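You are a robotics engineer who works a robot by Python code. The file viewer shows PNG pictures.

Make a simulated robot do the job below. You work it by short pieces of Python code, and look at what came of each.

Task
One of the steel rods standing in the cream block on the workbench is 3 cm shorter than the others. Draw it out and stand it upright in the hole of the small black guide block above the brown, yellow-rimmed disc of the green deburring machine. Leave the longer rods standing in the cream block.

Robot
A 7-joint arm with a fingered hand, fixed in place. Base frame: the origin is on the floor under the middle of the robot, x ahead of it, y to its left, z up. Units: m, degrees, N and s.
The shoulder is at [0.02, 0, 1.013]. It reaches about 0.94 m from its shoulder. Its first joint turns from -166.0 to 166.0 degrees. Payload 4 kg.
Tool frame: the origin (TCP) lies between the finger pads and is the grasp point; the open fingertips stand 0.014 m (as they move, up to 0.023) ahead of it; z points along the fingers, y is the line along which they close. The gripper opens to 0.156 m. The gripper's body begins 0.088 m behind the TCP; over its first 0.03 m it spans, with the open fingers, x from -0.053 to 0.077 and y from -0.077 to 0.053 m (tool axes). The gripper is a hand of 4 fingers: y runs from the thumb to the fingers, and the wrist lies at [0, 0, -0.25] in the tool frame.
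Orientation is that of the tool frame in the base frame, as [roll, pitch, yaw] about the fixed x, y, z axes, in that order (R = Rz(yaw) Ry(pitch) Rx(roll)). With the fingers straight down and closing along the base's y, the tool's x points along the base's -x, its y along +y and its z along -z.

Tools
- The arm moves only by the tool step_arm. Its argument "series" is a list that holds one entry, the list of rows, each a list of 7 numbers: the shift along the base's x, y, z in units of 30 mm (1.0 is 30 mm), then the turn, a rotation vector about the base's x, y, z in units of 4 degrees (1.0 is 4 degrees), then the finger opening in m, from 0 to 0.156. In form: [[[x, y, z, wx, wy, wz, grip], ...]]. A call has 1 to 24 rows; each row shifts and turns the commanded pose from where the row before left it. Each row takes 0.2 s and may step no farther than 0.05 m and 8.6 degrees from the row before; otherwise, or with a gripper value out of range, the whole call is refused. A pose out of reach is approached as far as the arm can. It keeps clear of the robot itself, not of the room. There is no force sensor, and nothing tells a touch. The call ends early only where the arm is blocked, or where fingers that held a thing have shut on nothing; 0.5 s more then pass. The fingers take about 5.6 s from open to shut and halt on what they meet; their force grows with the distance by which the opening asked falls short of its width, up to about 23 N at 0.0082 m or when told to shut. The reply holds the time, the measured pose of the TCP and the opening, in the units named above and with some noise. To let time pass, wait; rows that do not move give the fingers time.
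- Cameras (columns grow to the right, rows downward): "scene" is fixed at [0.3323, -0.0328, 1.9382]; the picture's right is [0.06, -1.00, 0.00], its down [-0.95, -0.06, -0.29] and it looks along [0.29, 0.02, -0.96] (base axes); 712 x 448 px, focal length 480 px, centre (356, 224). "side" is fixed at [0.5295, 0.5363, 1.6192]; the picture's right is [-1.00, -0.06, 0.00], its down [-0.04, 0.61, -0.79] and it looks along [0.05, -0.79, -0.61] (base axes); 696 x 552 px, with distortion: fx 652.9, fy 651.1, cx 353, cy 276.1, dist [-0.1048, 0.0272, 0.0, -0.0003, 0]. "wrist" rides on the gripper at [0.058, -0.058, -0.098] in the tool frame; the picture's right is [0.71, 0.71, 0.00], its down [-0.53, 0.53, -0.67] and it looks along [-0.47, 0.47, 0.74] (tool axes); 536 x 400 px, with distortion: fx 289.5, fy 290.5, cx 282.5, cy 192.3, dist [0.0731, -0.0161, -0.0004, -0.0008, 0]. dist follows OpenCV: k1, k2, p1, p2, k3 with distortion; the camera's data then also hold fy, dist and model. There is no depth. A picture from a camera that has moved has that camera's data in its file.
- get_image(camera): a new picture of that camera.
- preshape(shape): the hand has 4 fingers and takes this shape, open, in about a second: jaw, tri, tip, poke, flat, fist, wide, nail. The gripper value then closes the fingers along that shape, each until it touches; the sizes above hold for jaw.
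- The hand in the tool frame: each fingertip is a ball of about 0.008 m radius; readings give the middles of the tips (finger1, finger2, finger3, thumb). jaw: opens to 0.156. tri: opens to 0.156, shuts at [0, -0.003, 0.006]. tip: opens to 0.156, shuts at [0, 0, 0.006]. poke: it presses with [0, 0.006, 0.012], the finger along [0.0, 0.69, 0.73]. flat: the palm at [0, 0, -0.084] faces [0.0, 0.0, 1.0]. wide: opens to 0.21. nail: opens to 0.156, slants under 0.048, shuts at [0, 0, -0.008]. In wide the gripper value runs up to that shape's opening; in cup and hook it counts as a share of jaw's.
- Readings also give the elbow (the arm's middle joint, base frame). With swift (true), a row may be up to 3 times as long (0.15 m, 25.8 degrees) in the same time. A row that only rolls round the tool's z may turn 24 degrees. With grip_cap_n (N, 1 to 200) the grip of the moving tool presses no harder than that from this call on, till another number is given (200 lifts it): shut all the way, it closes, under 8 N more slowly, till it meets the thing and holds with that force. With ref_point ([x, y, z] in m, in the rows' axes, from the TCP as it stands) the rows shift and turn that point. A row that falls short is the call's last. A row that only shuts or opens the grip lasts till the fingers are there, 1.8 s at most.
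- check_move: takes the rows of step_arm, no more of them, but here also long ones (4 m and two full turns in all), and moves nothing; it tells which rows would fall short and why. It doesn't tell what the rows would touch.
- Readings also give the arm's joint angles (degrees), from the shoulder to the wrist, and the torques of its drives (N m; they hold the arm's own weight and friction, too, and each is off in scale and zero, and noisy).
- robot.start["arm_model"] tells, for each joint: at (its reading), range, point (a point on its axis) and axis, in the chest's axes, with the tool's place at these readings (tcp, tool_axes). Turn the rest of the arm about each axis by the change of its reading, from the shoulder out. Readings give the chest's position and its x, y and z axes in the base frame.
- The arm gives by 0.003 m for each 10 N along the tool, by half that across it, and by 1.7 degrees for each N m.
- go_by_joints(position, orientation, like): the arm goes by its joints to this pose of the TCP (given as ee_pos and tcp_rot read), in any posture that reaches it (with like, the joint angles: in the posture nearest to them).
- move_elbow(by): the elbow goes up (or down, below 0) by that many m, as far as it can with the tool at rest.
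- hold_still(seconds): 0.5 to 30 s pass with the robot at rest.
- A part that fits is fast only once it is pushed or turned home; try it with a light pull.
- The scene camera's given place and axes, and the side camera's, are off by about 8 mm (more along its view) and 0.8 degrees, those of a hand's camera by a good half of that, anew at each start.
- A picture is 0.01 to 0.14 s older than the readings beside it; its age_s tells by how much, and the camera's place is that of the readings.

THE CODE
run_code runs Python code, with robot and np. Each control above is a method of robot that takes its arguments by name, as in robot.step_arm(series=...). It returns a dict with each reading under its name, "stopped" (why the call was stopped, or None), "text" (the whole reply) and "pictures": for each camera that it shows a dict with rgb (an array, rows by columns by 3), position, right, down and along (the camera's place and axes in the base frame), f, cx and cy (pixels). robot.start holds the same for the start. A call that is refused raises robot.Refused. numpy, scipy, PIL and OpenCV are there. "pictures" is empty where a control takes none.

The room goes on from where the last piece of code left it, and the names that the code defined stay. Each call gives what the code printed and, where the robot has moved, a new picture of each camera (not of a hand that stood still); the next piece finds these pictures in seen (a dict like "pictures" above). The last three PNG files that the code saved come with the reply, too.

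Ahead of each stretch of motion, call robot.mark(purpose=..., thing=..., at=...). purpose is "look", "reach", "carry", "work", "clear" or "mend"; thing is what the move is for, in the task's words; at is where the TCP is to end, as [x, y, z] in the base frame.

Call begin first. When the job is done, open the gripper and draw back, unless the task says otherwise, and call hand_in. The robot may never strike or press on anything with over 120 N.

Request:
begin()

```text
The code runs in /workdir/runs/start0.
time: 0.0
ee_pos: [0.2904, -0.2891, 1.2143]
tcp_rot: [-180.0, 0.0, -179.9]
grip_width: 0.1561
shape: jaw
fingertips: [[0.0855, 0.0, 0.0063], [-0.0003, 0.086, 0.0054], [-0.0853, 0.001, 0.0061], [0.0005, -0.0857, 0.0061]]
joint angles: [-63.2, -22.2, -83.1, 72.6, 156.7, -108.6, 62.8]
joint torques: [-0.09, 6.68, 3.29, -6.83, -0.07, 0.0, 0.05]
elbow: [0.0008, -0.1237, 1.3183]
chest position: [-0.0, -0.0, 1.0133]
chest axes: [[1.0, 0.0, 0.0], [0.0, 1.0, 0.0], [0.0, 0.0, 1.0]]
at 0 s; pictures: scene, wrist, side
```

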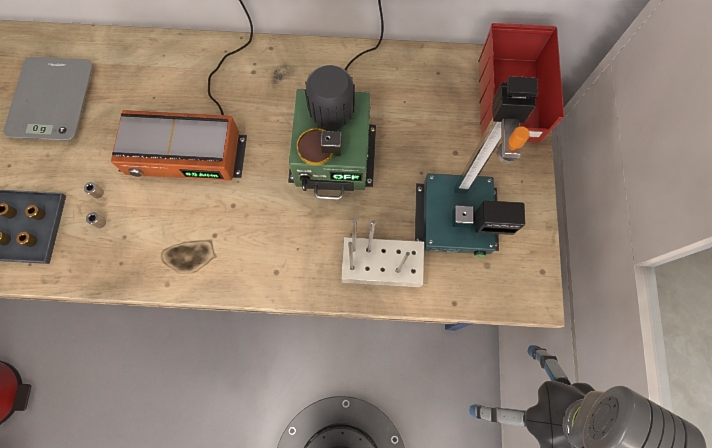

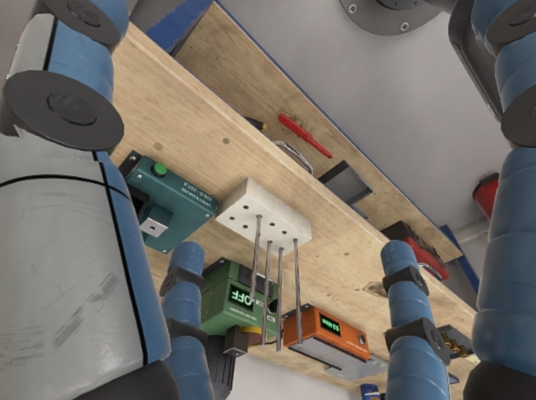

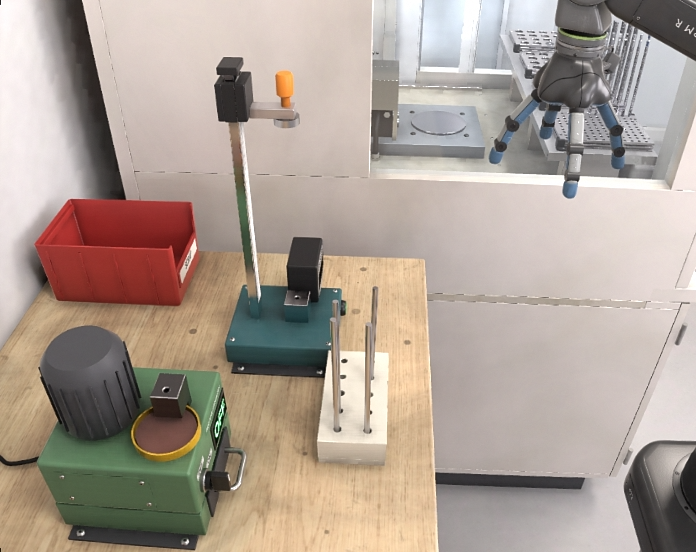

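```python
import cv2, json
from PIL import Image
S=robot.start
print({k:(v if k not in('pictures','text') else None) for k,v in S.items()})
P=S['pictures']
for k,v in P.items(): print(k,{a:b for a,b in v.items() if a!='rgb'})
def crop(p,x0,y0,x1,y1,s,name):
    im=p['rgb'] if isinstance(p,dict) else p
    c=cv2.resize(np.ascontiguousarray(im[y0:y1,x0:x1]).astype(np.uint8),None,fx=s,fy=s,interpolation=cv2.INTER_CUBIC)
    Image.fromarray(c).save(name)
crop(P['scene'],330,205,440,295,9,'a.png')
crop(P['side'],300,275,410,475,6,'b.png')
crop(P['wrist'],200,170,330,365,6,'c.png')
```

```text
{'stopped': None, 'text': None, 'time': 0.0, 'ee_pos': [0.2904, -0.2891, 1.2143], 'tcp_rot': [-180.0, 0.0, -179.9], 'grip_width': 0.1561, 'shape': 'jaw', 'fingertips': [[0.0855, 0.0, 0.0063], [-0.0003, 0.086, 0.0054], [-0.0853, 0.001, 0.0061], [0.0005, -0.0857, 0.0061]], 'joint angles': [-63.2, -22.2, -83.1, 72.6, 156.7, -108.6, 62.8], 'joint torques': [-0.09, 6.68, 3.29, -6.83, -0.07, 0.0, 0.05], 'elbow': [0.0008, -0.1237, 1.3183], 'chest position': [-0.0, -0.0, 1.0133], 'chest axes': [[1.0, 0.0, 0.0], [0.0, 1.0, 0.0], [0.0, 0.0, 1.0]], 'pictures': None, 'arm_model': {'at': [-63.23, -22.16, -83.1, 72.6, 156.71, -108.63, 62.84], 'range': [[-164.0, 164.0], [-84.0, 118.0], [-147.0, 147.0], [2.0, 147.0], [-164.0, 164.0], [-115.0, 55.0], [-172.0, 172.0]], 'point': [[0.02, 0.0, -0.1647], [0.02, 0.0, 0.0], [0.0034, -0.0329, 0.0905], [-0.0004, -0.1226, 0.3033], [0.0814, -0.1812, 0.3731], [0.2901, -0.2883, 0.4524], [0.2902, -0.2884, 0.3824]], 'axis': [[0.0, 0.0, -1.0], [-0.8928, 0.4504, 0.0], [-0.1699, -0.3367, 0.9261], [0.3068, 0.875, 0.3744], [0.8428, -0.4326, 0.3203], [-0.4567, -0.8896, 0.0002], [0.0007, -0.0006, -1.0]], 'slides': [False, False, False, False, False, False, False], 'tcp': [0.2903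, -0.2885, 0.2021], 'tool_axes': [[-1.0, 0.0003, -0.0007], [0.0003, 1.0, -0.0006], [0.0007, -0.0006, -1.0]]}}
scene {'position': array([ 0.3323, -0.0328,  1.9382]), 'right': array([ 0.0612, -0.9981,  0.    ]), 'down': array([-0.9545, -0.0585, -0.2923]), 'along': array([ 0.2918,  0.0179, -0.9563]), 'f': 480.3, 'cx': 356.0, 'cy': 224.0, 'age_s': 0.027}
wrist {'position': array([ 0.2313, -0.347 ,  1.3129]), 'right': array([-0.7074,  0.7068, -0.0018]), 'down': array([0.5248, 0.5269, 0.6686]), 'along': array([ 0.4735,  0.472 , -0.7437]), 'f': 289.5, 'cx': 282.5, 'cy': 192.3, 'fy': 290.5, 'dist': array([ 0.0731, -0.0161, -0.0004, -0.0008,  0.    ]), 'model': 'radial', 'age_s': 0.052}
side {'position': array([0.5295, 0.5363, 1.6192]), 'right': array([-0.998 , -0.0631,  0.    ]), 'down': array([-0.0386,  0.6106, -0.791 ]), 'along': array([ 0.0499, -0.7895, -0.6118]), 'f': 652.9, 'cx': 353.0, 'cy': 276.1, 'fy': 651.1, 'dist': array([-0.1048,  0.0272,  0.    , -0.0003,  0.    ]), 'model': 'radial', 'age_s': 0.05}
at 0 s; pictures: a.png, b.png, c.png
```

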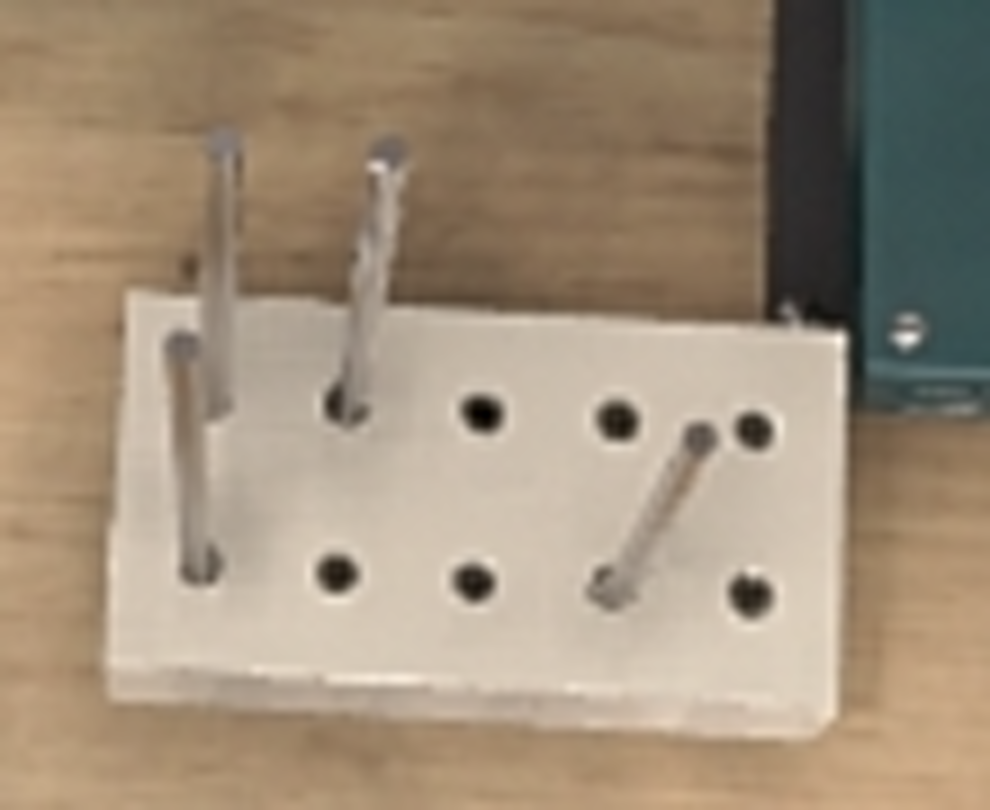

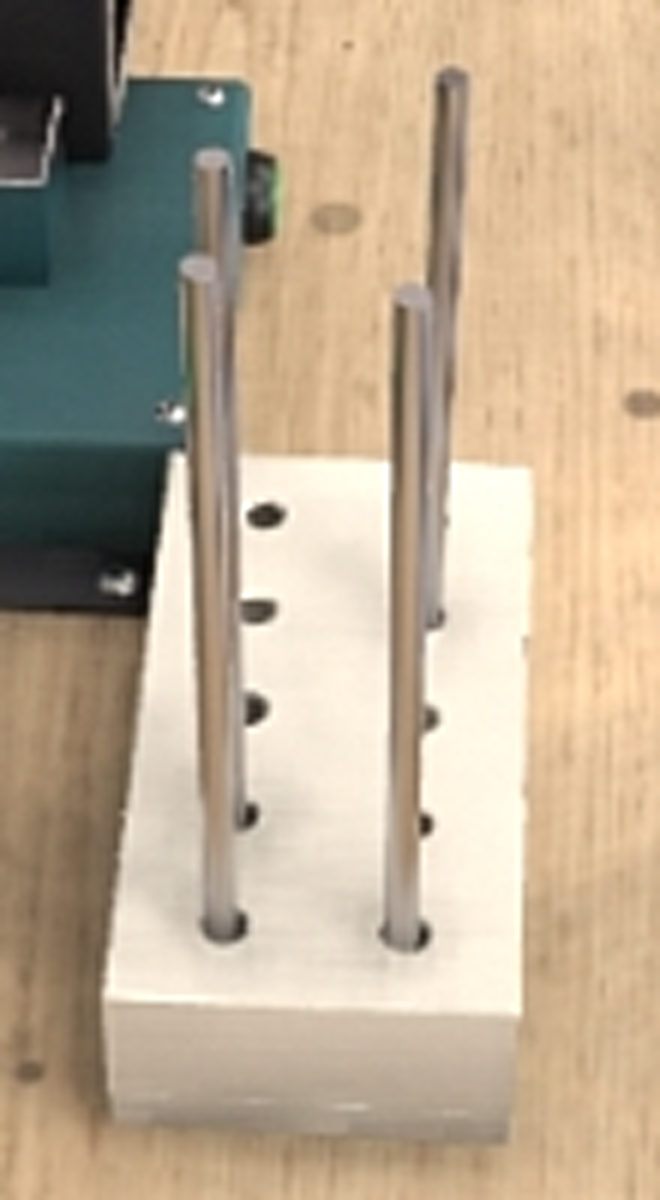

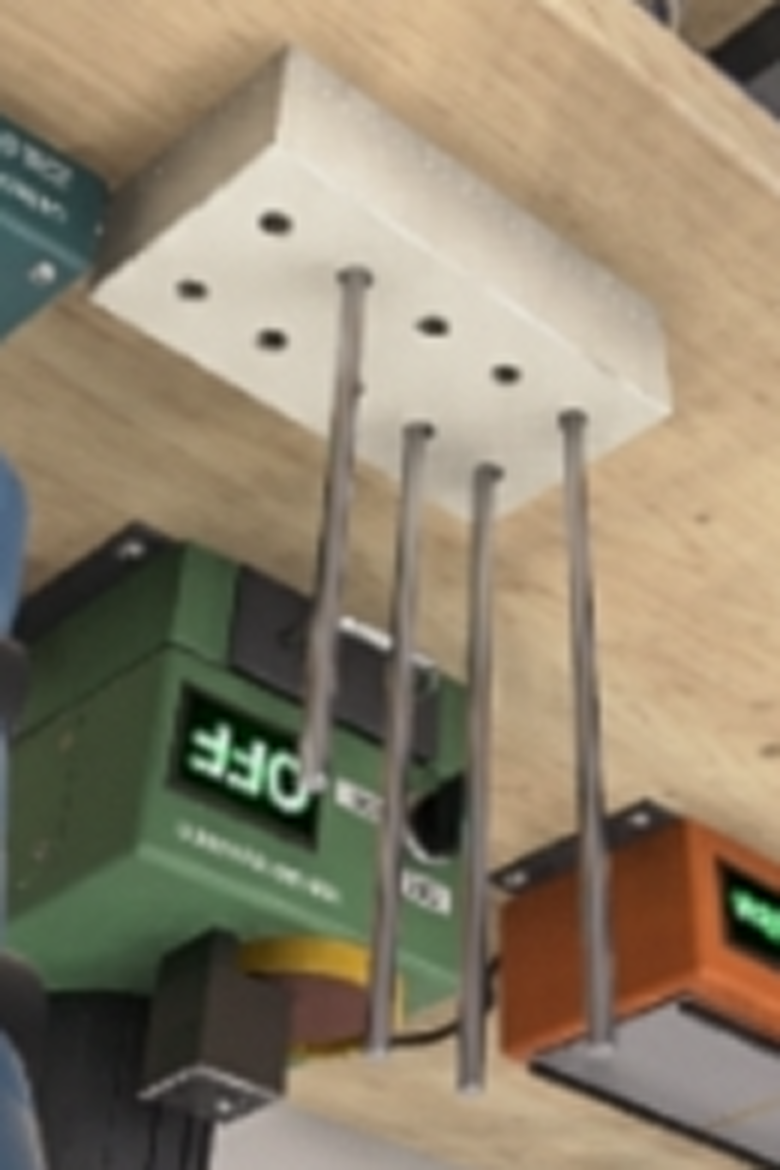

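```python
crop(P['scene'],285,110,385,205,10,'a.png')
crop(P['side'],120,355,240,475,8,'b.png')
crop(P['wrist'],200,290,290,370,10,'c.png')
def ray(p,uv):
    K=np.array([[p['f'],0,p['cx']],[0,p.get('fy',p['f']),p['cy']],[0,0,1]])
    d=np.array(p.get('dist',np.zeros(5)),float)
    n=cv2.undistortPoints(np.array([[uv]],float),K,d)[0,0]
    v=n[0]*np.array(p['right'])+n[1]*np.array(p['down'])+np.array(p['along'])
    return np.array(p['position']),v/np.linalg.norm(v)
def proj(p,X):
    X=np.atleast_2d(X)
    R=np.array([p['right'],p['down'],p['along']])
    c=(X-p['position'])@R.T
    K=np.array([[p['f'],0,p['cx']],[0,p.get('fy',p['f']),p['cy']],[0,0,1]])
    return cv2.projectPoints(c,np.zeros(3),np.zeros(3),K,np.array(p.get('dist',np.zeros(5)),float))[0][:,0]
def tri(obs):
    A=np.zeros((3,3));b=np.zeros(3);rs=[ray(p,uv) for p,uv in obs]
    for o,v in rs:
        M=np.eye(3)-np.outer(v,v);A+=M;b+=M@o
    X=np.linalg.solve(A,b)
    return X,[round(float(np.linalg.norm(np.cross(X-o,v)))*1000,1) for o,v in rs]
def un(x0,y0,s): return lambda u,v:(x0+(u+.5)/s-.5,y0+(v+.5)/s-.5)
a=un(330,205,9);b=un(300,275,6);c=un(200,170,6)
pts={'topA':(a(181,346),b(411,297),c(600,1049)),
'topB':(a(224,143),b(198,267),c(470,1088)),
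'topC':(a(389,150),b(212,159),c(378,1053)),
'topD':(a(700,437),b(452,77),c(314,783)),
'hA':(a(200,565),b(405,935),c(572,418)),
'hB':(a(212,402),b(224,927),c(487,472)),
'hC':(a(346,406),b(238,815),c(418,430)),
'hD':(a(609,587),b(427,617),c(354,276)),
'f5':(a(754,430),b(266,515),c(191,290)),
'f4':(a(618,421),b(257,609),c(271,339)),
'cNL':(a(106,661),b(521,1014),c(672,408)),
'cFR':(a(846,333),b(170,455),c(92,297)),
'cNR':(a(838,700),b(532,467),c(279,146)),
}
for k,o in pts.items():
    ob=list(zip([P['scene'],P['side'],P['wrist']],o))
    X,r=tri(ob);print(k,X.round(4),r,tri(ob[:2])[0].round(4))
```

```text
topA [ 0.5433 -0.0047  1.1353] [4.4, 3.9, 4.4] [ 0.5456 -0.009   1.1287]
topB [ 0.584  -0.0102  1.1355] [4.4, 3.3, 4.3] [ 0.5865 -0.0147  1.1291]
topC [ 0.5843 -0.0421  1.1355] [4.7, 3.1, 4.3] [ 0.5869 -0.047   1.1288]
topD [ 0.5389 -0.1067  1.1064] [5.1, 3.9, 4.6] [ 0.5411 -0.1127  1.0988]
hA [ 0.5413 -0.0084  0.9431] [3.0, 4.3, 4.2] [ 0.5434 -0.0115  0.9386]
hB [ 0.5809 -0.0084  0.9434] [3.4, 4.0, 3.8] [ 0.5831 -0.0118  0.9379]
hC [ 0.5813 -0.0404  0.9433] [3.0, 3.1, 3.5] [ 0.5832 -0.0436  0.9386]
hD [ 0.5418 -0.1045  0.9421] [2.7, 3.0, 3.3] [ 0.5434 -0.1077  0.9382]
f5 [ 0.5821 -0.1366  0.942 ] [3.6, 3.2, 3.5] [ 0.584  -0.1409  0.9364]
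f4 [ 0.5819 -0.1045  0.9425] [3.3, 3.1, 3.6] [ 0.5838 -0.1084  0.9375]
cNL [0.5159 0.0117 0.9428] [2.4, 4.1, 5.2] [0.5183 0.009  0.9397]
cFR [ 0.6072 -0.1568  0.9414] [4.6, 3.4, 4.4] [ 0.6097 -0.1625  0.9343]
cNR [ 0.5178 -0.1571  0.942 ] [4.0, 3.4, 4.8] [ 0.5199 -0.1622  0.9362]
at 0 s; pictures: a.png, b.png, c.png
```

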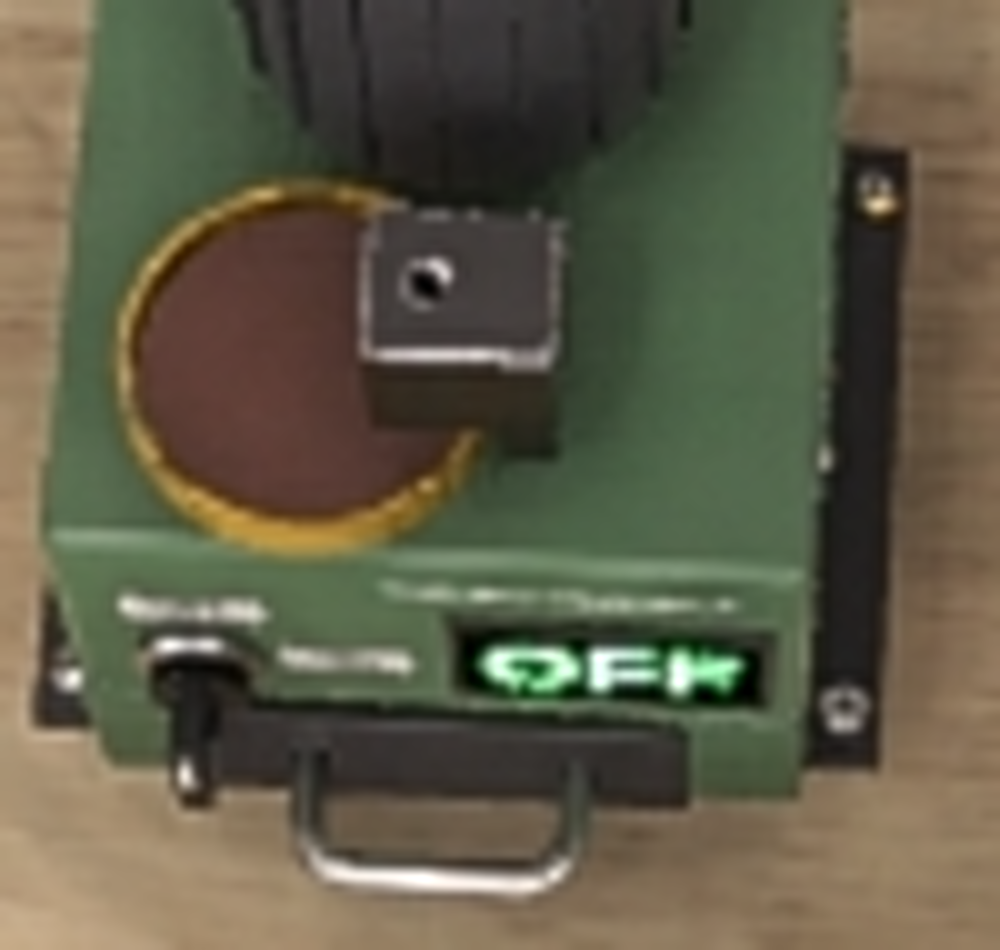

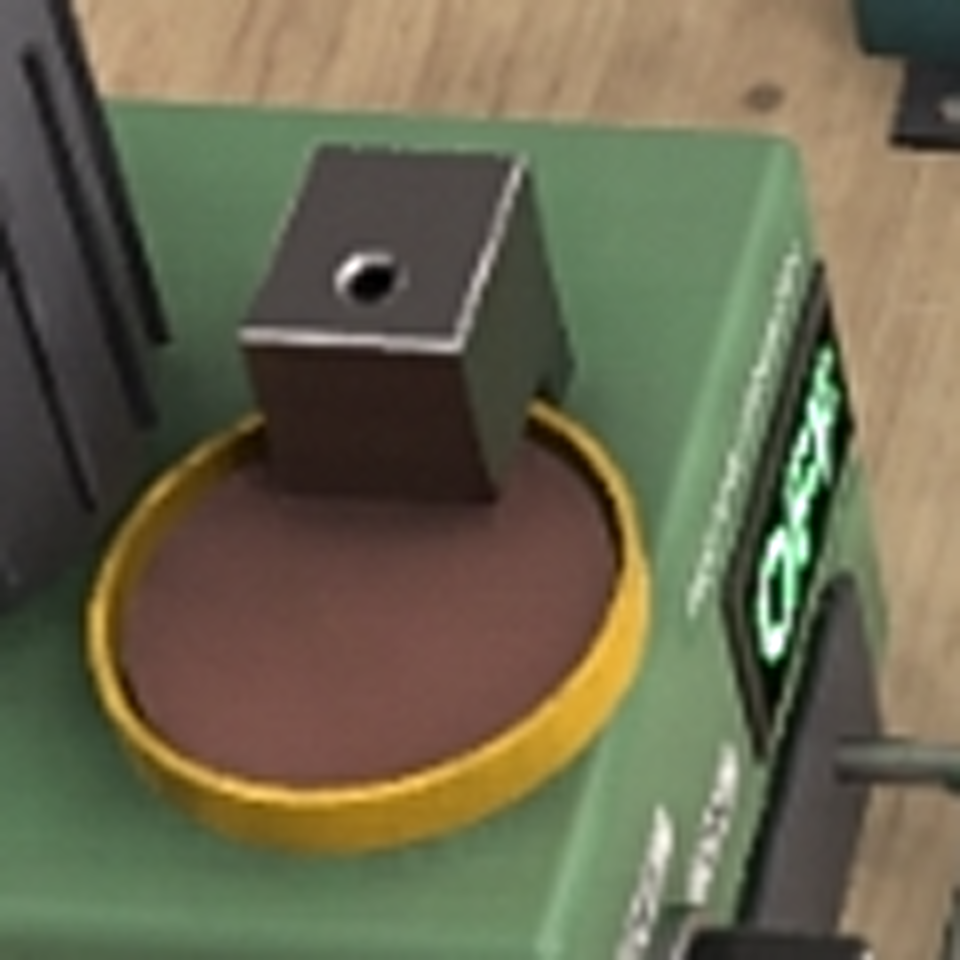

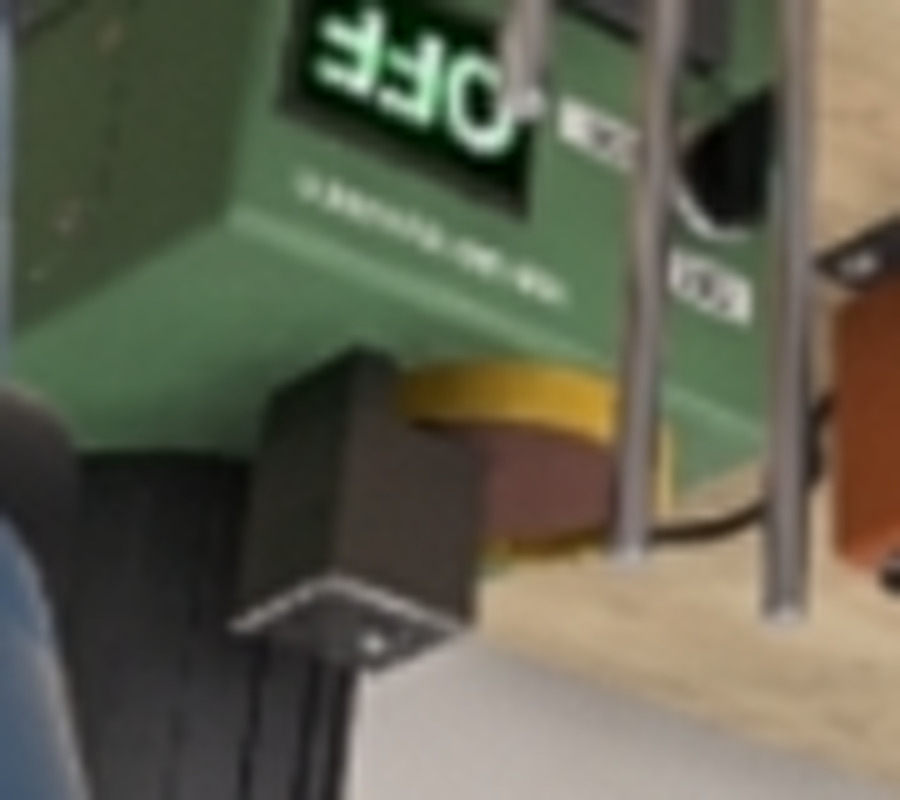

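```python
from scipy.spatial.transform import Rotation as Rot
from scipy.optimize import least_squares
def avg(cam,n=6):
    ps=[robot.get_image(camera=cam) for _ in range(n)]
    p=dict(ps[-1]['pictures'][cam]); p['rgb']=np.mean([q['pictures'][cam]['rgb'].astype(float) for q in ps],0)
    for k in('position','right','down','along'): p[k]=np.mean([q['pictures'][cam][k] for q in ps],0)
    return p,ps
V0={}
for cam in('scene','side','wrist'):
    V0[cam],ps=avg(cam)
print(ps[0]['text']); print([q['pictures']['wrist']['position'] for q in ps])
a2=un(285,110,10);b2=un(120,355,8);c2=un(200,290,10)
pts.update({'hole':(a2(427,282),b2(368,279),c2(372,640)),
'gNL':(a2(364,353),b2(459,348),c2(470,628)),
'gNR':(a2(553,362),b2(524,157),c2(335,579)),
'gFR':(a2(564,219),b2(317,146),c2(232,628)),
'gFL':(a2(371,208),b2(241,335),c2(368,674))})
for k in('hole','gNL','gNR','gFR','gFL'):
    ob=list(zip([P['scene'],P['side'],P['wrist']],pts[k]));X,r=tri(ob);print(k,X.round(4),r,tri(ob[:2])[0].round(4))
for k,o in {'knob':((521,133),(284,74)),'coltop':((521,85),(230,62)),'motor':((330,82),(85,348)),'disc':(a2(305,365),b2(368,610)),'pad':((510,155),(286,120))}.items():
    print(k,tri(list(zip([P['scene'],P['side']],o))))
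AM=S['arm_model'];CH=np.array([0,0,1.0133])
def fk(q,full=False):
    R=np.eye(3);t=np.zeros(3);ps=[]
    for i in range(7):
        p=np.array(AM['point'][i]);ax=np.array(AM['axis'][i]);ax/=np.linalg.norm(ax)
        ps.append(R@p+t+CH)
        Ri=Rot.from_rotvec(ax*np.radians(q[i]-AM['at'][i])).as_matrix()
        t=t+R@(p-Ri@p);R=R@Ri
    out=(R@np.array(AM['tcp'])+t+CH,R@np.array(AM['tool_axes']).T)
    return out+(ps,) if full else out
def Rside(psi,tilt=0):
    R0=np.array([[0,-1,1],[0,-1,-1],[2**.5,0,0]]).T/2**.5
    return Rot.from_euler('z',psi,degrees=True).as_matrix()@Rot.from_euler('y',tilt,degrees=True).as_matrix()@R0
def RofS(s): return Rot.from_euler('xyz',s['tcp_rot'],degrees=True).as_matrix()
for psi in(0,15,30,45):
    Rg=Rside(psi);pg=np.array([0.54,-0.106,1.08])-0.08*Rg[:,2]
    rv=Rot.from_matrix(Rg@RofS(S).T).as_rotvec(degrees=True)
    r=robot.check_move(series=[[list((pg-S['ee_pos'])/0.03)+list(rv/4)+[0.05]]])
    print(psi,rv.round(1),r['text'])
crop(V0['scene'],460,335,640,448,6,'a.png')
crop(V0['side'],475,0,660,210,5,'b.png')
crop(V0['wrist'],0,0,536,400,2,'c.png')
```

```text
taken
[array([ 0.2313, -0.347 ,  1.3129]), array([ 0.2313, -0.347 ,  1.3129]), array([ 0.2313, -0.347 ,  1.3129]), array([ 0.2313, -0.347 ,  1.3129]), array([ 0.2313, -0.347 ,  1.3129]), array([ 0.2313, -0.347 ,  1.3129])]
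hole [0.7704 0.0542 1.076 ] [2.9, 1.7, 2.0] [0.7729 0.0518 1.071 ]
gNL [0.7539 0.0658 1.0756] [3.3, 1.5, 2.6] [0.7566 0.0631 1.0706]
gNR [0.7541 0.0291 1.0756] [4.0, 1.7, 3.2] [0.7574 0.0255 1.0697]
gFR [0.7856 0.0287 1.0759] [3.6, 2.1, 2.5] [0.7887 0.0255 1.0698]
gFL [0.7857 0.066  1.076 ] [2.4, 1.5, 1.6] [0.7877 0.0642 1.0719]
knob (array([ 0.66554634, -0.24517608,  1.3281275 ]), [0.9, 0.9])
coltop (array([ 0.73202708, -0.24252247,  1.34398   ]), [1.5, 1.5])
motor (array([0.85723785, 0.04980045, 1.13049731]), [4.1, 4.1])
disc (array([0.77229497, 0.07940198, 1.03172635]), [0.3, 0.3])
pad (array([ 0.66535112, -0.25006989,  1.2628015 ]), [1.5, 1.5])
0 [-100.8  -41.8  100.8] would fall short: row 1 (row 1: joint 4 at its end (1 is at the shoulder); short by 0.088 m and 46.0 degrees; no clear posture reaches the last pose from here; it does with the tool turned by [0.0, 11.0, 11.0] degrees about the base axes)
fingertips at the last pose, as now bent (base frame): [[0.466, -0.166, 1.142], [0.466, -0.166, 1.02], [0.466, -0.044, 1.02], [0.466, -0.045, 1.142]]
15 [-98.9 -57.2 110.3] would fall short: row 1 (row 1: joint 4 at its end (1 is at the shoulder); short by 0.083 m and 49.0 degrees; another posture of the arm reaches the last pose)
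fingertips at the last pose, as now bent (base frame): [[0.484, -0.183, 1.142], [0.484, -0.183, 1.02], [0.453, -0.066, 1.02], [0.453, -0.066, 1.142]]
30 [-95.3 -73.3 119.2] would fall short: row 1 (row 1: joint 2, 5 at its end (1 is at the shoulder); short by 0.013 m and 9.0 degrees; another posture of the arm reaches the last pose)
fingertips at the last pose, as now bent (base frame): [[0.506, -0.195, 1.142], [0.506, -0.195, 1.02], [0.445, -0.09, 1.02], [0.445, -0.09, 1.142]]
45 [-89.9 -90.  127.2] would fall short: row 1 (row 1: joint 2, 5 at its end (1 is at the shoulder); short by 0.042 m and 29.0 degrees; another posture of the arm reaches the last pose)
fingertips at the last pose, as now bent (base frame): [[0.531, -0.201, 1.142], [0.53, -0.201, 1.02], [0.444, -0.115, 1.02], [0.445, -0.115, 1.142]]
at 0 s; pictures: scene, wrist, side, a.png, b.png, c.png
```

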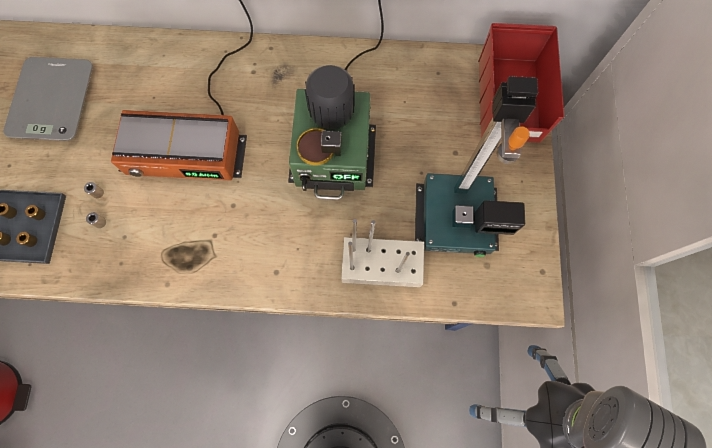

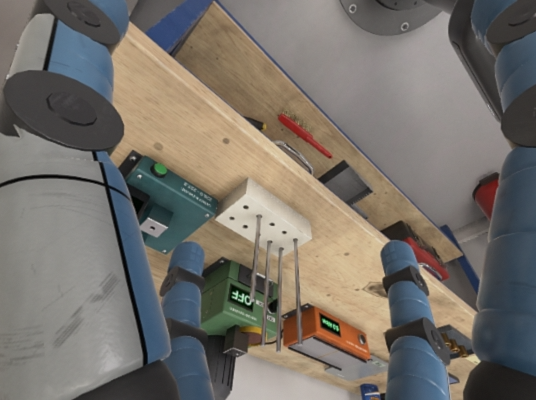

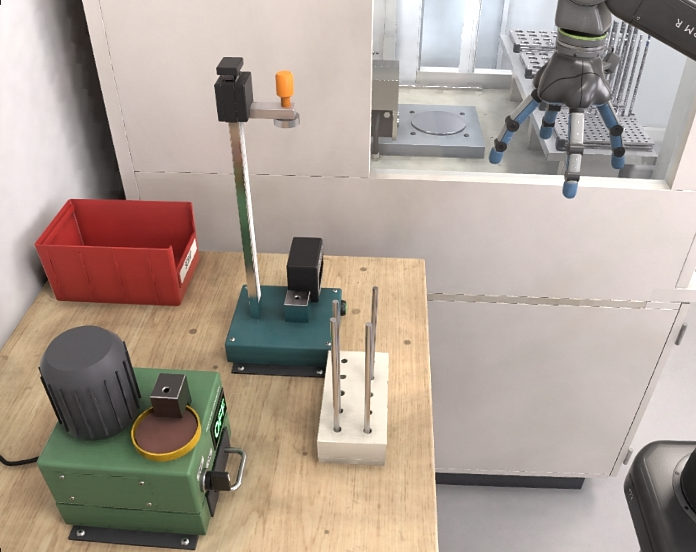

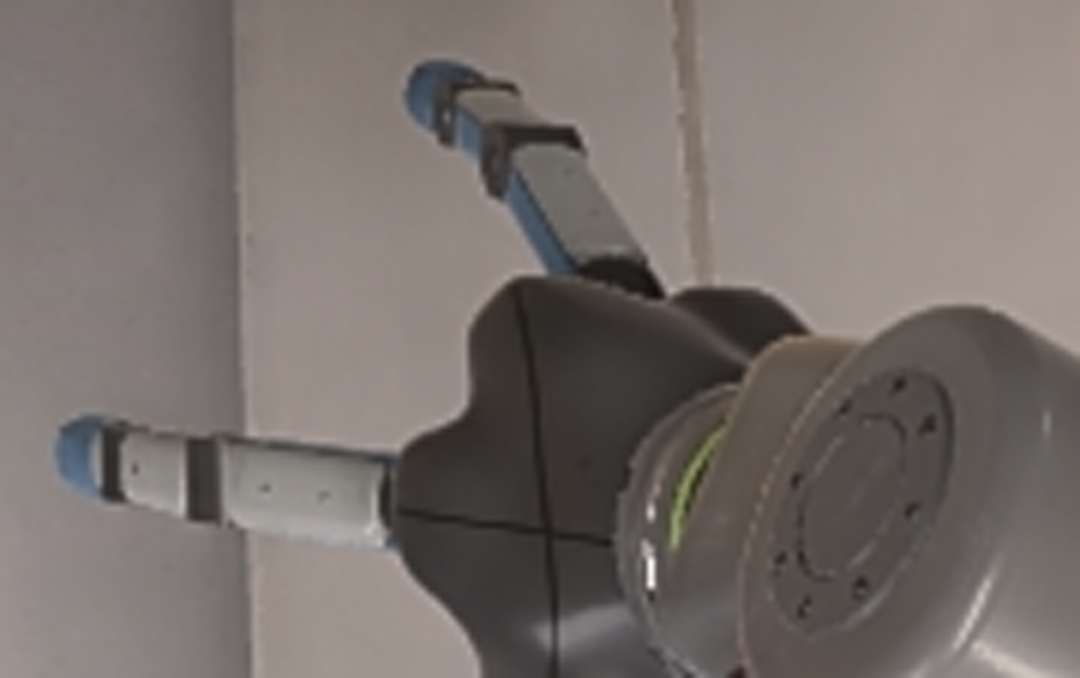

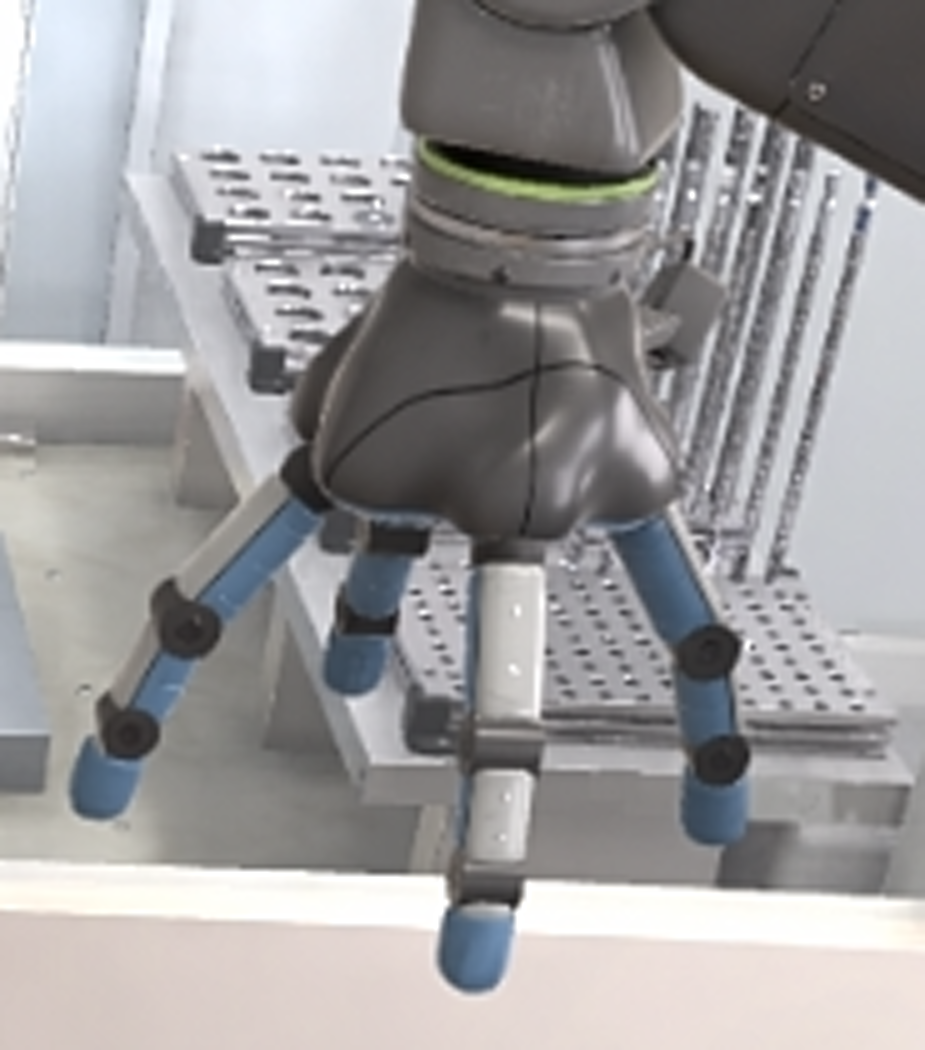

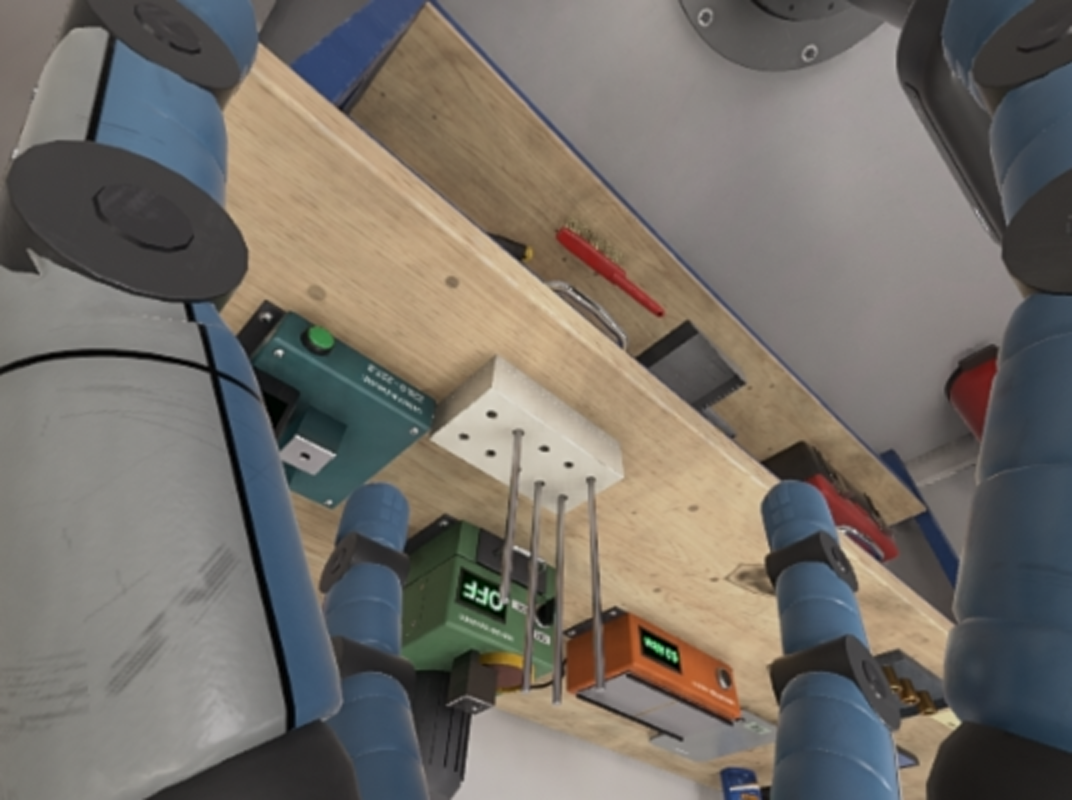

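```python
def tipsW(s): return np.array(s['ee_pos'])+np.array(s['fingertips'])@RofS(s).T
T0=tipsW(S)
a3=un(460,335,6);b3=un(475,0,5);c3=un(0,0,2)
for cam in V0: print(cam,proj(V0[cam],T0).round(1).tolist())
print([a3(96,456),a3(446,99)],[b3(714,812),b3(475,957),b3(103,787),b3(354,667)],[c3(794,510),c3(378,513)])
def rows_between(p0,R0,p1,R1,g,n=1):
    rv=Rot.from_matrix(R1@R0.T).as_rotvec(degrees=True)
    return [list((np.array(p1)-p0)/0.03/n)+list(rv/4/n)+[g]]*n
def chk(wps,s,g=0.05):
    p,R=np.array(s['ee_pos']),RofS(s);rows=[]
    for p1,R1 in wps:
        rows+=rows_between(p,R,p1,R1,g);p,R=np.array(p1),R1
    return robot.check_move(series=[rows])
D=np.array([0.54,-0.106,1.08]);H=np.array([0.771,0.054,1.076])
for psi in(-10,0,10,20,30,40,50):
  for back,up in((0.06,0.0),(0.05,0.05)):
    Rg=Rside(psi)
    w=[(D-back*Rg[:,2]+[0,0,up],Rg),(D,Rg),(D+[0,0,0.24],Rg),(H+[0,0,0.24],Rside(0)),(H+[0,0,0.12],Rside(0))]
    r=chk(w,S);print(psi,back,up,r['text'].split('\n')[0])
print(r.keys())
```

```text
scene [[537.6, 480.1], [473.9, 409.2], [531.0, 351.1], [595.4, 417.4]]
side [[623.8, 156.7], [576.0, 184.3], [501.6, 151.9], [551.8, 127.7]]
wrist [[477.0, 16.9], [383.8, 255.6], [181.1, 254.6], [82.2, 15.1]]
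[(475.5833333333333, 410.5833333333333), (533.9166666666666, 351.0833333333333)] [(617.4, 162.0), (569.6, 191.0), (495.2, 157.0), (545.4, 133.0)] [(396.75, 254.75), (188.75, 256.25)]
-10 0.06 0.0 would fall short: row 1, 2 (row 1: joint 4 at its end (1 is at the shoulder); short by 0.076 m and 35.0 degrees; another posture of the arm reaches the last pose)
-10 0.05 0.05 would fall short: row 1, 2 (row 1: joint 4 at its end (1 is at the shoulder); short by 0.037 m and 19.0 degrees; another posture of the arm reaches the last pose)
0 0.06 0.0 would fall short: row 1, 2 (row 1: joint 4 at its end (1 is at the shoulder); short by 0.081 m and 41.0 degrees; another posture of the arm reaches the last pose)
0 0.05 0.05 would fall short: row 1 (row 1: joint 4 at its end (1 is at the shoulder); short by 0.042 m and 23.0 degrees; another posture of the arm reaches the last pose)
10 0.06 0.0 would fall short: row 1, 2 (row 1: joint 4 at its end (1 is at the shoulder); short by 0.084 m and 45.0 degrees; another posture of the arm reaches the last pose)
10 0.05 0.05 every row is in reach
20 0.06 0.0 every row is in reach
20 0.05 0.05 every row is in reach
30 0.06 0.0 every row is in reach
30 0.05 0.05 would fall short: row 4, 5 (row 4: joint 3, 5 at its end (1 is at the shoulder); short by 0.052 m and 6.0 degrees; another posture of the arm reaches the last pose)
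40 0.06 0.0 would fall short: row 1, 2, 3, 4, 5 (row 1: joint 2, 5 at its end (1 is at the shoulder); short by 0.031 m and 20.0 degrees; another posture of the arm reaches the last pose)
40 0.05 0.05 would fall short: row 1, 2, 3, 4, 5 (row 1: joint 2, 5 at its end (1 is at the shoulder); short by 0.016 m and 11.0 degrees; another posture of the arm reaches the last pose)
50 0.06 0.0 would fall short: row 1, 2, 3, 4 (row 1: joint 5, 6 at its end (1 is at the shoulder); short by 0.263 m and 163.0 degrees; another posture of the arm reaches the last pose)
50 0.05 0.05 would fall short: row 1, 2, 3, 4 (row 1: joint 5, 6 at its end (1 is at the shoulder); short by 0.255 m and 164.0 degrees; another posture of the arm reaches the last pose)
dict_keys(['stopped', 'text', 'would fall short', 'fingertips at the last pose, as now bent (base frame)', 'pictures'])
at 0 s; pictures: scene, wrist, side
```

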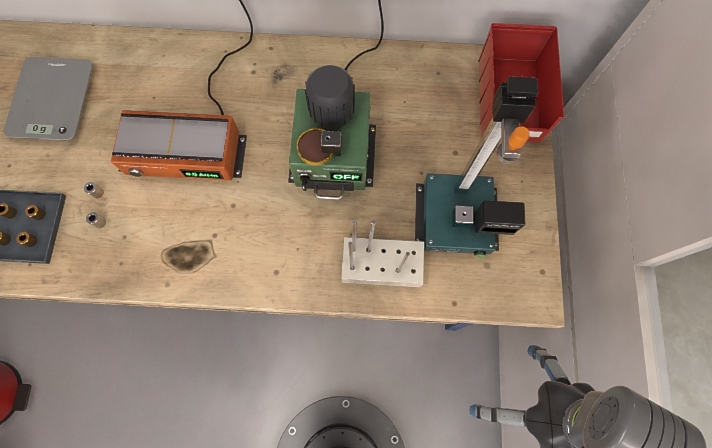

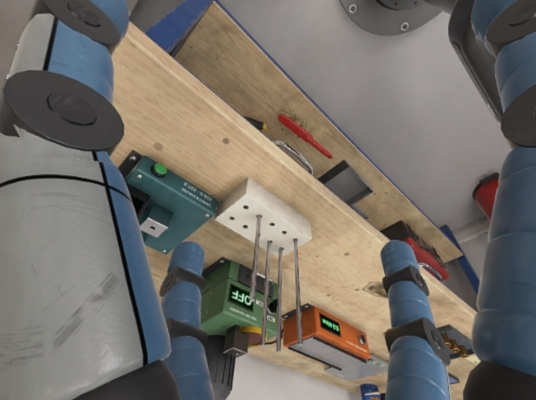

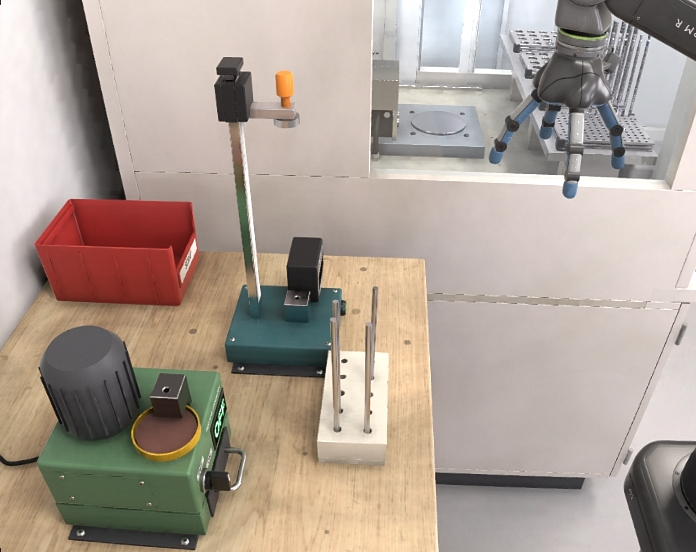

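```python
lo,hi=np.array(AM['range']).T
def ik(p,R,q0,w=0.002):
    def f(q):
        a,B=fk(q)
        m=np.maximum(0,15-np.minimum(q-lo,hi-q))
        return np.r_[(a-p)*1000,Rot.from_matrix(B@R.T).as_rotvec(degrees=True)*4,w*10*(q-q0),m*0.02]
    r=least_squares(f,np.clip(q0,lo+.01,hi-.01),bounds=(lo,hi));return r.x,np.linalg.norm(r.fun[:6])
def sim(wps,s,n=10):
    q=np.array(s['joint angles']);p,R=np.array(s['ee_pos']),RofS(s)
    for p1,R1 in wps:
        rv=Rot.from_matrix(R1@R.T).as_rotvec();e=0
        for t in np.linspace(0,1,n+1)[1:]:
            q,er=ik(p+(p1-p)*t,Rot.from_rotvec(rv*t).as_matrix()@R,q);e=max(e,er)
        p,R=p1,R1;ps=fk(q,True)[2];print(q.round(0),round(e,1),'elbow',ps[3].round(2),'wrist',ps[5].round(2))
for psi in(20,25):
    Rg=Rside(psi);print(psi)
    sim([(D-0.06*Rg[:,2]+[0,0,.01],Rg),(D,Rg),(D+[0,0,0.24],Rg),(H+[0,0,0.24],Rside(10)),(H+[0,0,0.13],Rside(10))],S)

# bundle adjustment
def corr(p,d):
    R=np.array([p['right'],p['down'],p['along']]);u,_,vt=np.linalg.svd(R);R=u@vt
    q=dict(p);q['position']=np.array(p['position'])+R.T@d[:3]/1000
    R2=Rot.from_rotvec(d[3:6],degrees=True).as_matrix().T@R
    q['right'],q['down'],q['along']=R2;return q
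CI={'scene':0,'side':1,'wrist':2}
OBS=[]  # cam, pic, name or xyz, uv, sigma
for k,o in pts.items():
    for cam,uv in zip(CI,o): OBS.append((cam,V0[cam],k,uv,0.6 if (k=='topD' and cam=='wrist') or k[0] in 'cg' else 0.3))
OBS+=[('scene',V0['scene'],T0[1],a3(96,456),.8),('scene',V0['scene'],T0[2],a3(446,99),.8)]
OBS+=[('side',V0['side'],T0[i],uv,.8) for i,uv in enumerate([b3(714,812),b3(475,957),b3(103,787),b3(354,667)])]
OBS+=[('wrist',V0['wrist'],T0[1],c3(794,510),2),('wrist',V0['wrist'],T0[2],c3(378,513),2)]
LEVEL=[['hA','hB','hC','hD','f5','f4'],['topA','topB','topC']]
def ba(verbose=True):
    names=sorted({o[2] for o in OBS if isinstance(o[2],str)})
    X0=[tri([(o[1],o[3]) for o in OBS if isinstance(o[2],str) and o[2]==n])[0] for n in names]
    def f(x):
        d=x[:18].reshape(3,6);X=dict(zip(names,x[18:].reshape(-1,3)/1000));r=[];cache={}
        for cam,p,n,uv,s in OBS:
            if id(p) not in cache: cache[id(p)]=corr(p,d[CI[cam]])
            r+=list((proj(cache[id(p)],X[n] if isinstance(n,str) else n)[0]-uv)/s)
        r+=list((d/np.array([[6,6,10,.6,.6,.6],[6,6,10,.6,.6,.6],[3.5,3.5,5,.35,.35,.35]])).ravel())
        for L in LEVEL:
            z=np.array([X[n][2] for n in L]);r+=list((z-z.mean())/0.0002)
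        return np.array(r)
    r=least_squares(f,np.r_[np.zeros(18),np.ravel(X0)*1000],loss='soft_l1',f_scale=2)
    sd=np.sqrt(np.diag(np.linalg.inv(r.jac.T@r.jac)))
    d=r.x[:18].reshape(3,6);X=dict(zip(names,r.x[18:].reshape(-1,3)/1000))
    if verbose:
        print(d.round(2),'rms',np.sqrt(np.mean(r.fun**2)).round(2))
        for n,s in zip(names,sd[18:].reshape(-1,3)):print(n,X[n].round(4),s.round(1))
        for i,o in enumerate(OBS):
            if np.abs(r.fun[2*i:2*i+2]).max()>2: print('res',o[0],o[2],(r.fun[2*i:2*i+2]*o[4]).round(1))
    return d,X
DC,X=ba()
```

```text
20
[-60. -79. -78. 138.  37.   2.  24.] 0.0 elbow [-0.11 -0.29  1.08] wrist [ 0.25 -0.21  1.09]
[-73. -83. -81. 132.  30.  -7.  27.] 0.0 elbow [-0.04 -0.32  1.06] wrist [ 0.3  -0.19  1.08]
[-58. -41. -61. 109.  46.  18.  55.] 0.0 elbow [-0.06 -0.19  1.27] wrist [ 0.3  -0.19  1.32]
[-157.  -21. -147.   77.  153.    4.  -30.] 0.1 elbow [ 0.16 -0.04  1.31] wrist [0.52 0.01 1.32]
[-155.  -24. -147.   90.  164.   20.  -43.] 4.6 elbow [ 0.17 -0.05  1.3 ] wrist [0.53 0.   1.21]
25
[-60. -72. -82. 133.  48.  14.  15.] 0.0 elbow [-0.1  -0.28  1.12] wrist [ 0.26 -0.24  1.09]
[-73. -78. -83. 129.  54.   4.   5.] 0.0 elbow [-0.04 -0.31  1.09] wrist [ 0.31 -0.21  1.08]
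[-57. -36. -65. 106.  57.  29.  46.] 0.0 elbow [-0.05 -0.17  1.29] wrist [ 0.31 -0.21  1.32]
[-157.  -21. -147.   77.  153.    4.  -30.] 0.1 elbow [ 0.16 -0.04  1.31] wrist [0.52 0.01 1.32]
[-155.  -24. -147.   90.  164.   20.  -43.] 4.6 elbow [ 0.17 -0.05  1.3 ] wrist [0.53 0.   1.21]
[[-2.23  1.56 11.34 -0.04  0.26  0.2 ]
 [ 2.89 -8.29 -2.08 -0.07  0.32  0.05]
 [-6.61  1.34  4.11  0.08  0.2   0.21]] rms 0.51
cFR [ 0.6021 -0.16    0.9476] [2.1 1.9 2.5]
cNL [0.5129 0.0064 0.9478] [1.9 2.1 2.4]
cNR [ 0.5135 -0.1599  0.9489] [1.7 1.6 2.3]
f4 [ 0.5774 -0.1086  0.9482] [2.  1.7 2.2]
f5 [ 0.5773 -0.1401  0.9481] [1.9 1.7 2.2]
gFL [0.7812 0.0591 1.0774] [3.1 2.7 2.5]
gFR [0.7809 0.0222 1.0774] [3.1 2.6 2.5]
gNL [0.7498 0.0588 1.077 ] [2.9 2.6 2.4]
gNR [0.7498 0.0224 1.0773] [2.9 2.5 2.4]
hA [ 0.5382 -0.0135  0.9481] [1.9 1.9 2.2]
hB [ 0.5776 -0.0135  0.9481] [2.1 2.  2.2]
hC [ 0.5773 -0.0453  0.9481] [2.  1.9 2.2]
hD [ 0.5377 -0.1085  0.9481] [1.8 1.7 2.2]
hole [0.7661 0.0474 1.0775] [2.9 2.5 2.4]
topA [ 0.5403 -0.0107  1.138 ] [1.6 1.7 1.5]
topB [ 0.5805 -0.0164  1.138 ] [1.8 1.8 1.5]
topC [ 0.5805 -0.0479  1.138 ] [1.7 1.7 1.5]
topD [ 0.5351 -0.1114  1.1101] [1.5 1.4 1.4]
at 0 s; pictures: none, as the robot has not moved
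```

```python
CMD={'p':np.array(S['ee_pos']),'R':RofS(S)}
def prof(n,r=3):
    w=np.minimum(1,np.minimum(np.arange(1,n+1),np.arange(n,0,-1))/(r+1));return w/w.sum()
def mkrows(p1,R1,g,n,r=3):
    rv=Rot.from_matrix(R1@CMD['R'].T).as_rotvec(degrees=True);dp=np.array(p1)-CMD['p']
    return [[float(v) for v in list(dp*w/0.03)+list(rv*w/4)+[g]] for w in prof(n,r)]
def go(p1,R1,g,n,r=3,**kw):
    rows=mkrows(p1,R1,g,n,r)
    c=robot.check_move(series=[rows])
    if 'every row is in reach' not in c['text']: print('NOT MOVED',c['text']);return None
    s=robot.step_arm(series=[rows],**kw);CMD['p']=np.array(p1,float);CMD['R']=R1
    print(s['text']);print('stopped',s['stopped'],'err mm',((np.array(s['ee_pos'])-p1)*1000).round(1),'deg',Rot.from_matrix(RofS(s)@R1.T).as_rotvec(degrees=True).round(2))
    return s
Rg=Rside(22);D=np.array([0.5355,-0.111,1.078])
pre=D-0.062*Rg[:,2]+[0,0,0.006]
c=chk([(pre,Rg),(D-0.008*Rg[:,2],Rg),(D+[0,0,0.24],Rg),(H+[0,0,0.24],Rside(10)),(H+[0,0,0.12],Rside(10))],S);print(c['text'])
if 'every row' in c['text']:
    robot.mark(purpose='reach',thing='the short steel rod',at=[float(v) for v in D-0.008*Rg[:,2]])
    s1=go(pre,Rg,0.05,24)
```

```text
every row is in reach
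fingertips at the last pose, as now bent (base frame): [[0.787, -0.004, 1.258], [0.787, -0.004, 1.136], [0.766, 0.116, 1.136], [0.766, 0.115, 1.258]]
time: 5.3
ee_pos: [0.4777, -0.1322, 1.0855]
tcp_rot: [-90.2, -45.1, -67.8]
grip_width: 0.0502
shape: jaw
fingertips: [[0.0319, 0.0, 0.0058], [-0.0002, 0.0322, 0.0054], [-0.0319, -0.0003, 0.0051], [0.0012, -0.033, 0.0061]]
joint angles: [-58.1, -77.3, -80.0, 136.3, 33.6, 7.4, 27.1]
joint torques: [-0.52, 9.79, 8.19, -2.73, 0.07, 0.44, 0.02]
elbow: [-0.1164, -0.2892, 1.0897]
joints allow a turn about the tool's z of: [180.0, -250.0]
chest position: [-0.0, -0.0, 1.0133]
chest axes: [[1.0, 0.0, 0.0], [0.0, 1.0, 0.0], [0.0, 0.0, 1.0]]
stopped None err mm [-0.3  2.   1.5] deg [-0.15  0.09  0.06]
at 5 s; pictures: scene, wrist, side
```

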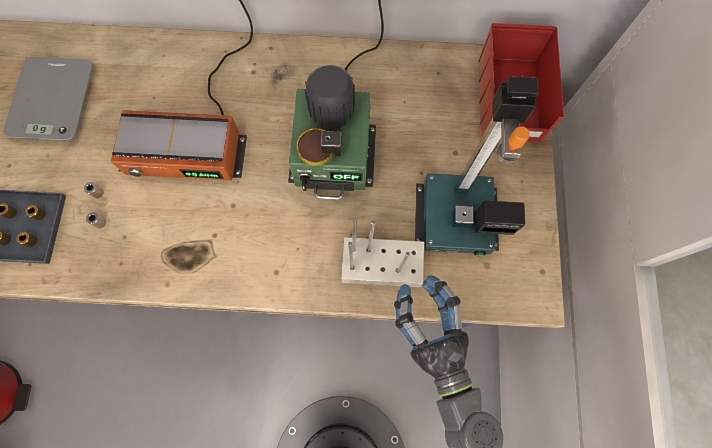

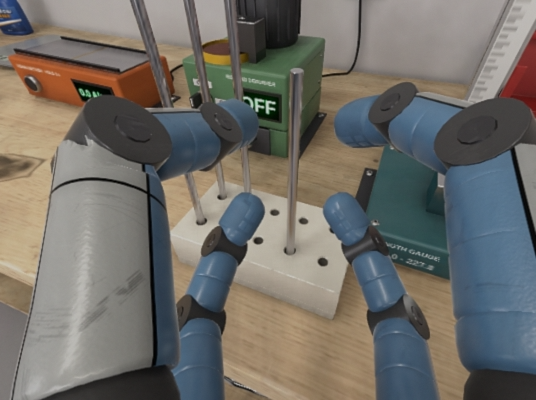

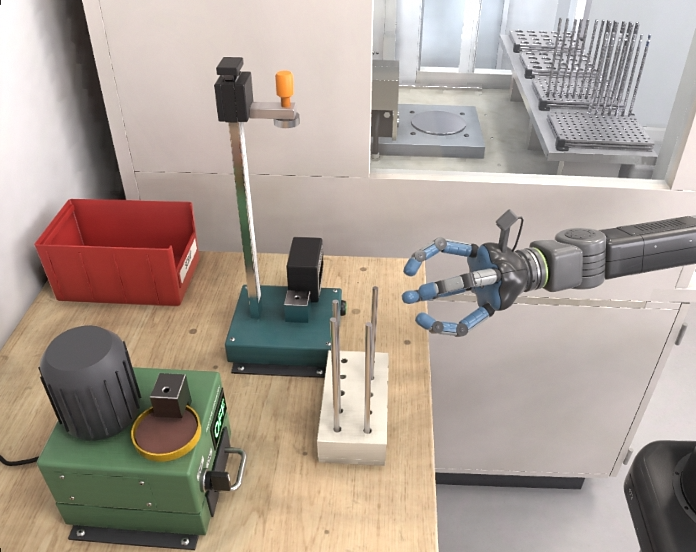

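```python
V1={cam:avg(cam,4)[0] for cam in CI}
T1=tipsW(s1)
print({k:v for k,v in V1['wrist'].items() if k!='rgb'})
print((V1['wrist']['position']-s1['ee_pos'])@RofS(s1),(V0['wrist']['position']-S['ee_pos'])@RofS(S))
def show(cam,p,x0,y0,x1,y1,s,name,marks=()):
    c=cv2.resize(np.ascontiguousarray(p['rgb'][y0:y1,x0:x1]).astype(np.float32),None,fx=s,fy=s,interpolation=cv2.INTER_CUBIC).clip(0,255).astype(np.uint8)
    if len(marks):
        out=[]
        for uv in proj(corr(p,DC[CI[cam]]),np.array(marks)):
            u,v=(uv[0]-x0+.5)*s-.5,(uv[1]-y0+.5)*s-.5;out.append((round(u),round(v)))
            cv2.circle(c,(int(round(u)),int(round(v))),2,(255,0,0),-1)
        print(name,out)
    Image.fromarray(c).save(name);return un(x0,y0,s)
M=list(T1)+[X[k] for k in('topD','hD','hA','hB','hC','f4')]
ua=show('scene',V1['scene'],385,240,475,330,10,'a.png',M)
ub=show('side',V1['side'],360,225,490,345,8,'b.png',M)
uc=show('wrist',V1['wrist'],160,55,400,330,4,'c.png',M)
```

```text
{'position': array([ 0.3867, -0.1688,  1.1686]), 'right': array([ 0.3785, -0.9256,  0.0028]), 'down': array([-0.6187, -0.2552, -0.743 ]), 'along': array([ 0.6885,  0.2796, -0.6693]), 'f': 289.5, 'cx': 282.5, 'cy': 192.3, 'fy': 290.5, 'dist': array([ 0.0731, -0.0161, -0.0004, -0.0008,  0.    ]), 'model': 'radial', 'age_s': 0.044}
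[ 0.05851247 -0.05866699 -0.09828858] [ 0.05920096 -0.05779676 -0.0986    ]
a.png [(448, 396), (413, 444), (179, 526), (204, 477), (227, 135), (131, 305), (-327, 277), (-316, 93), (-165, 102), (137, 118)]
b.png [(396, 372), (384, 584), (492, 749), (505, 529), (123, 503), (87, 1223), (61, 1647), (-179, 1636), (-164, 1487), (-137, 1213)]
c.png [(790, 285), (727, 619), (359, 617), (326, 269), (558, 58), (521, 789), (165, 671), (248, 571), (352, 602), (577, 668)]
at 5 s; pictures: a.png, b.png, c.png
```

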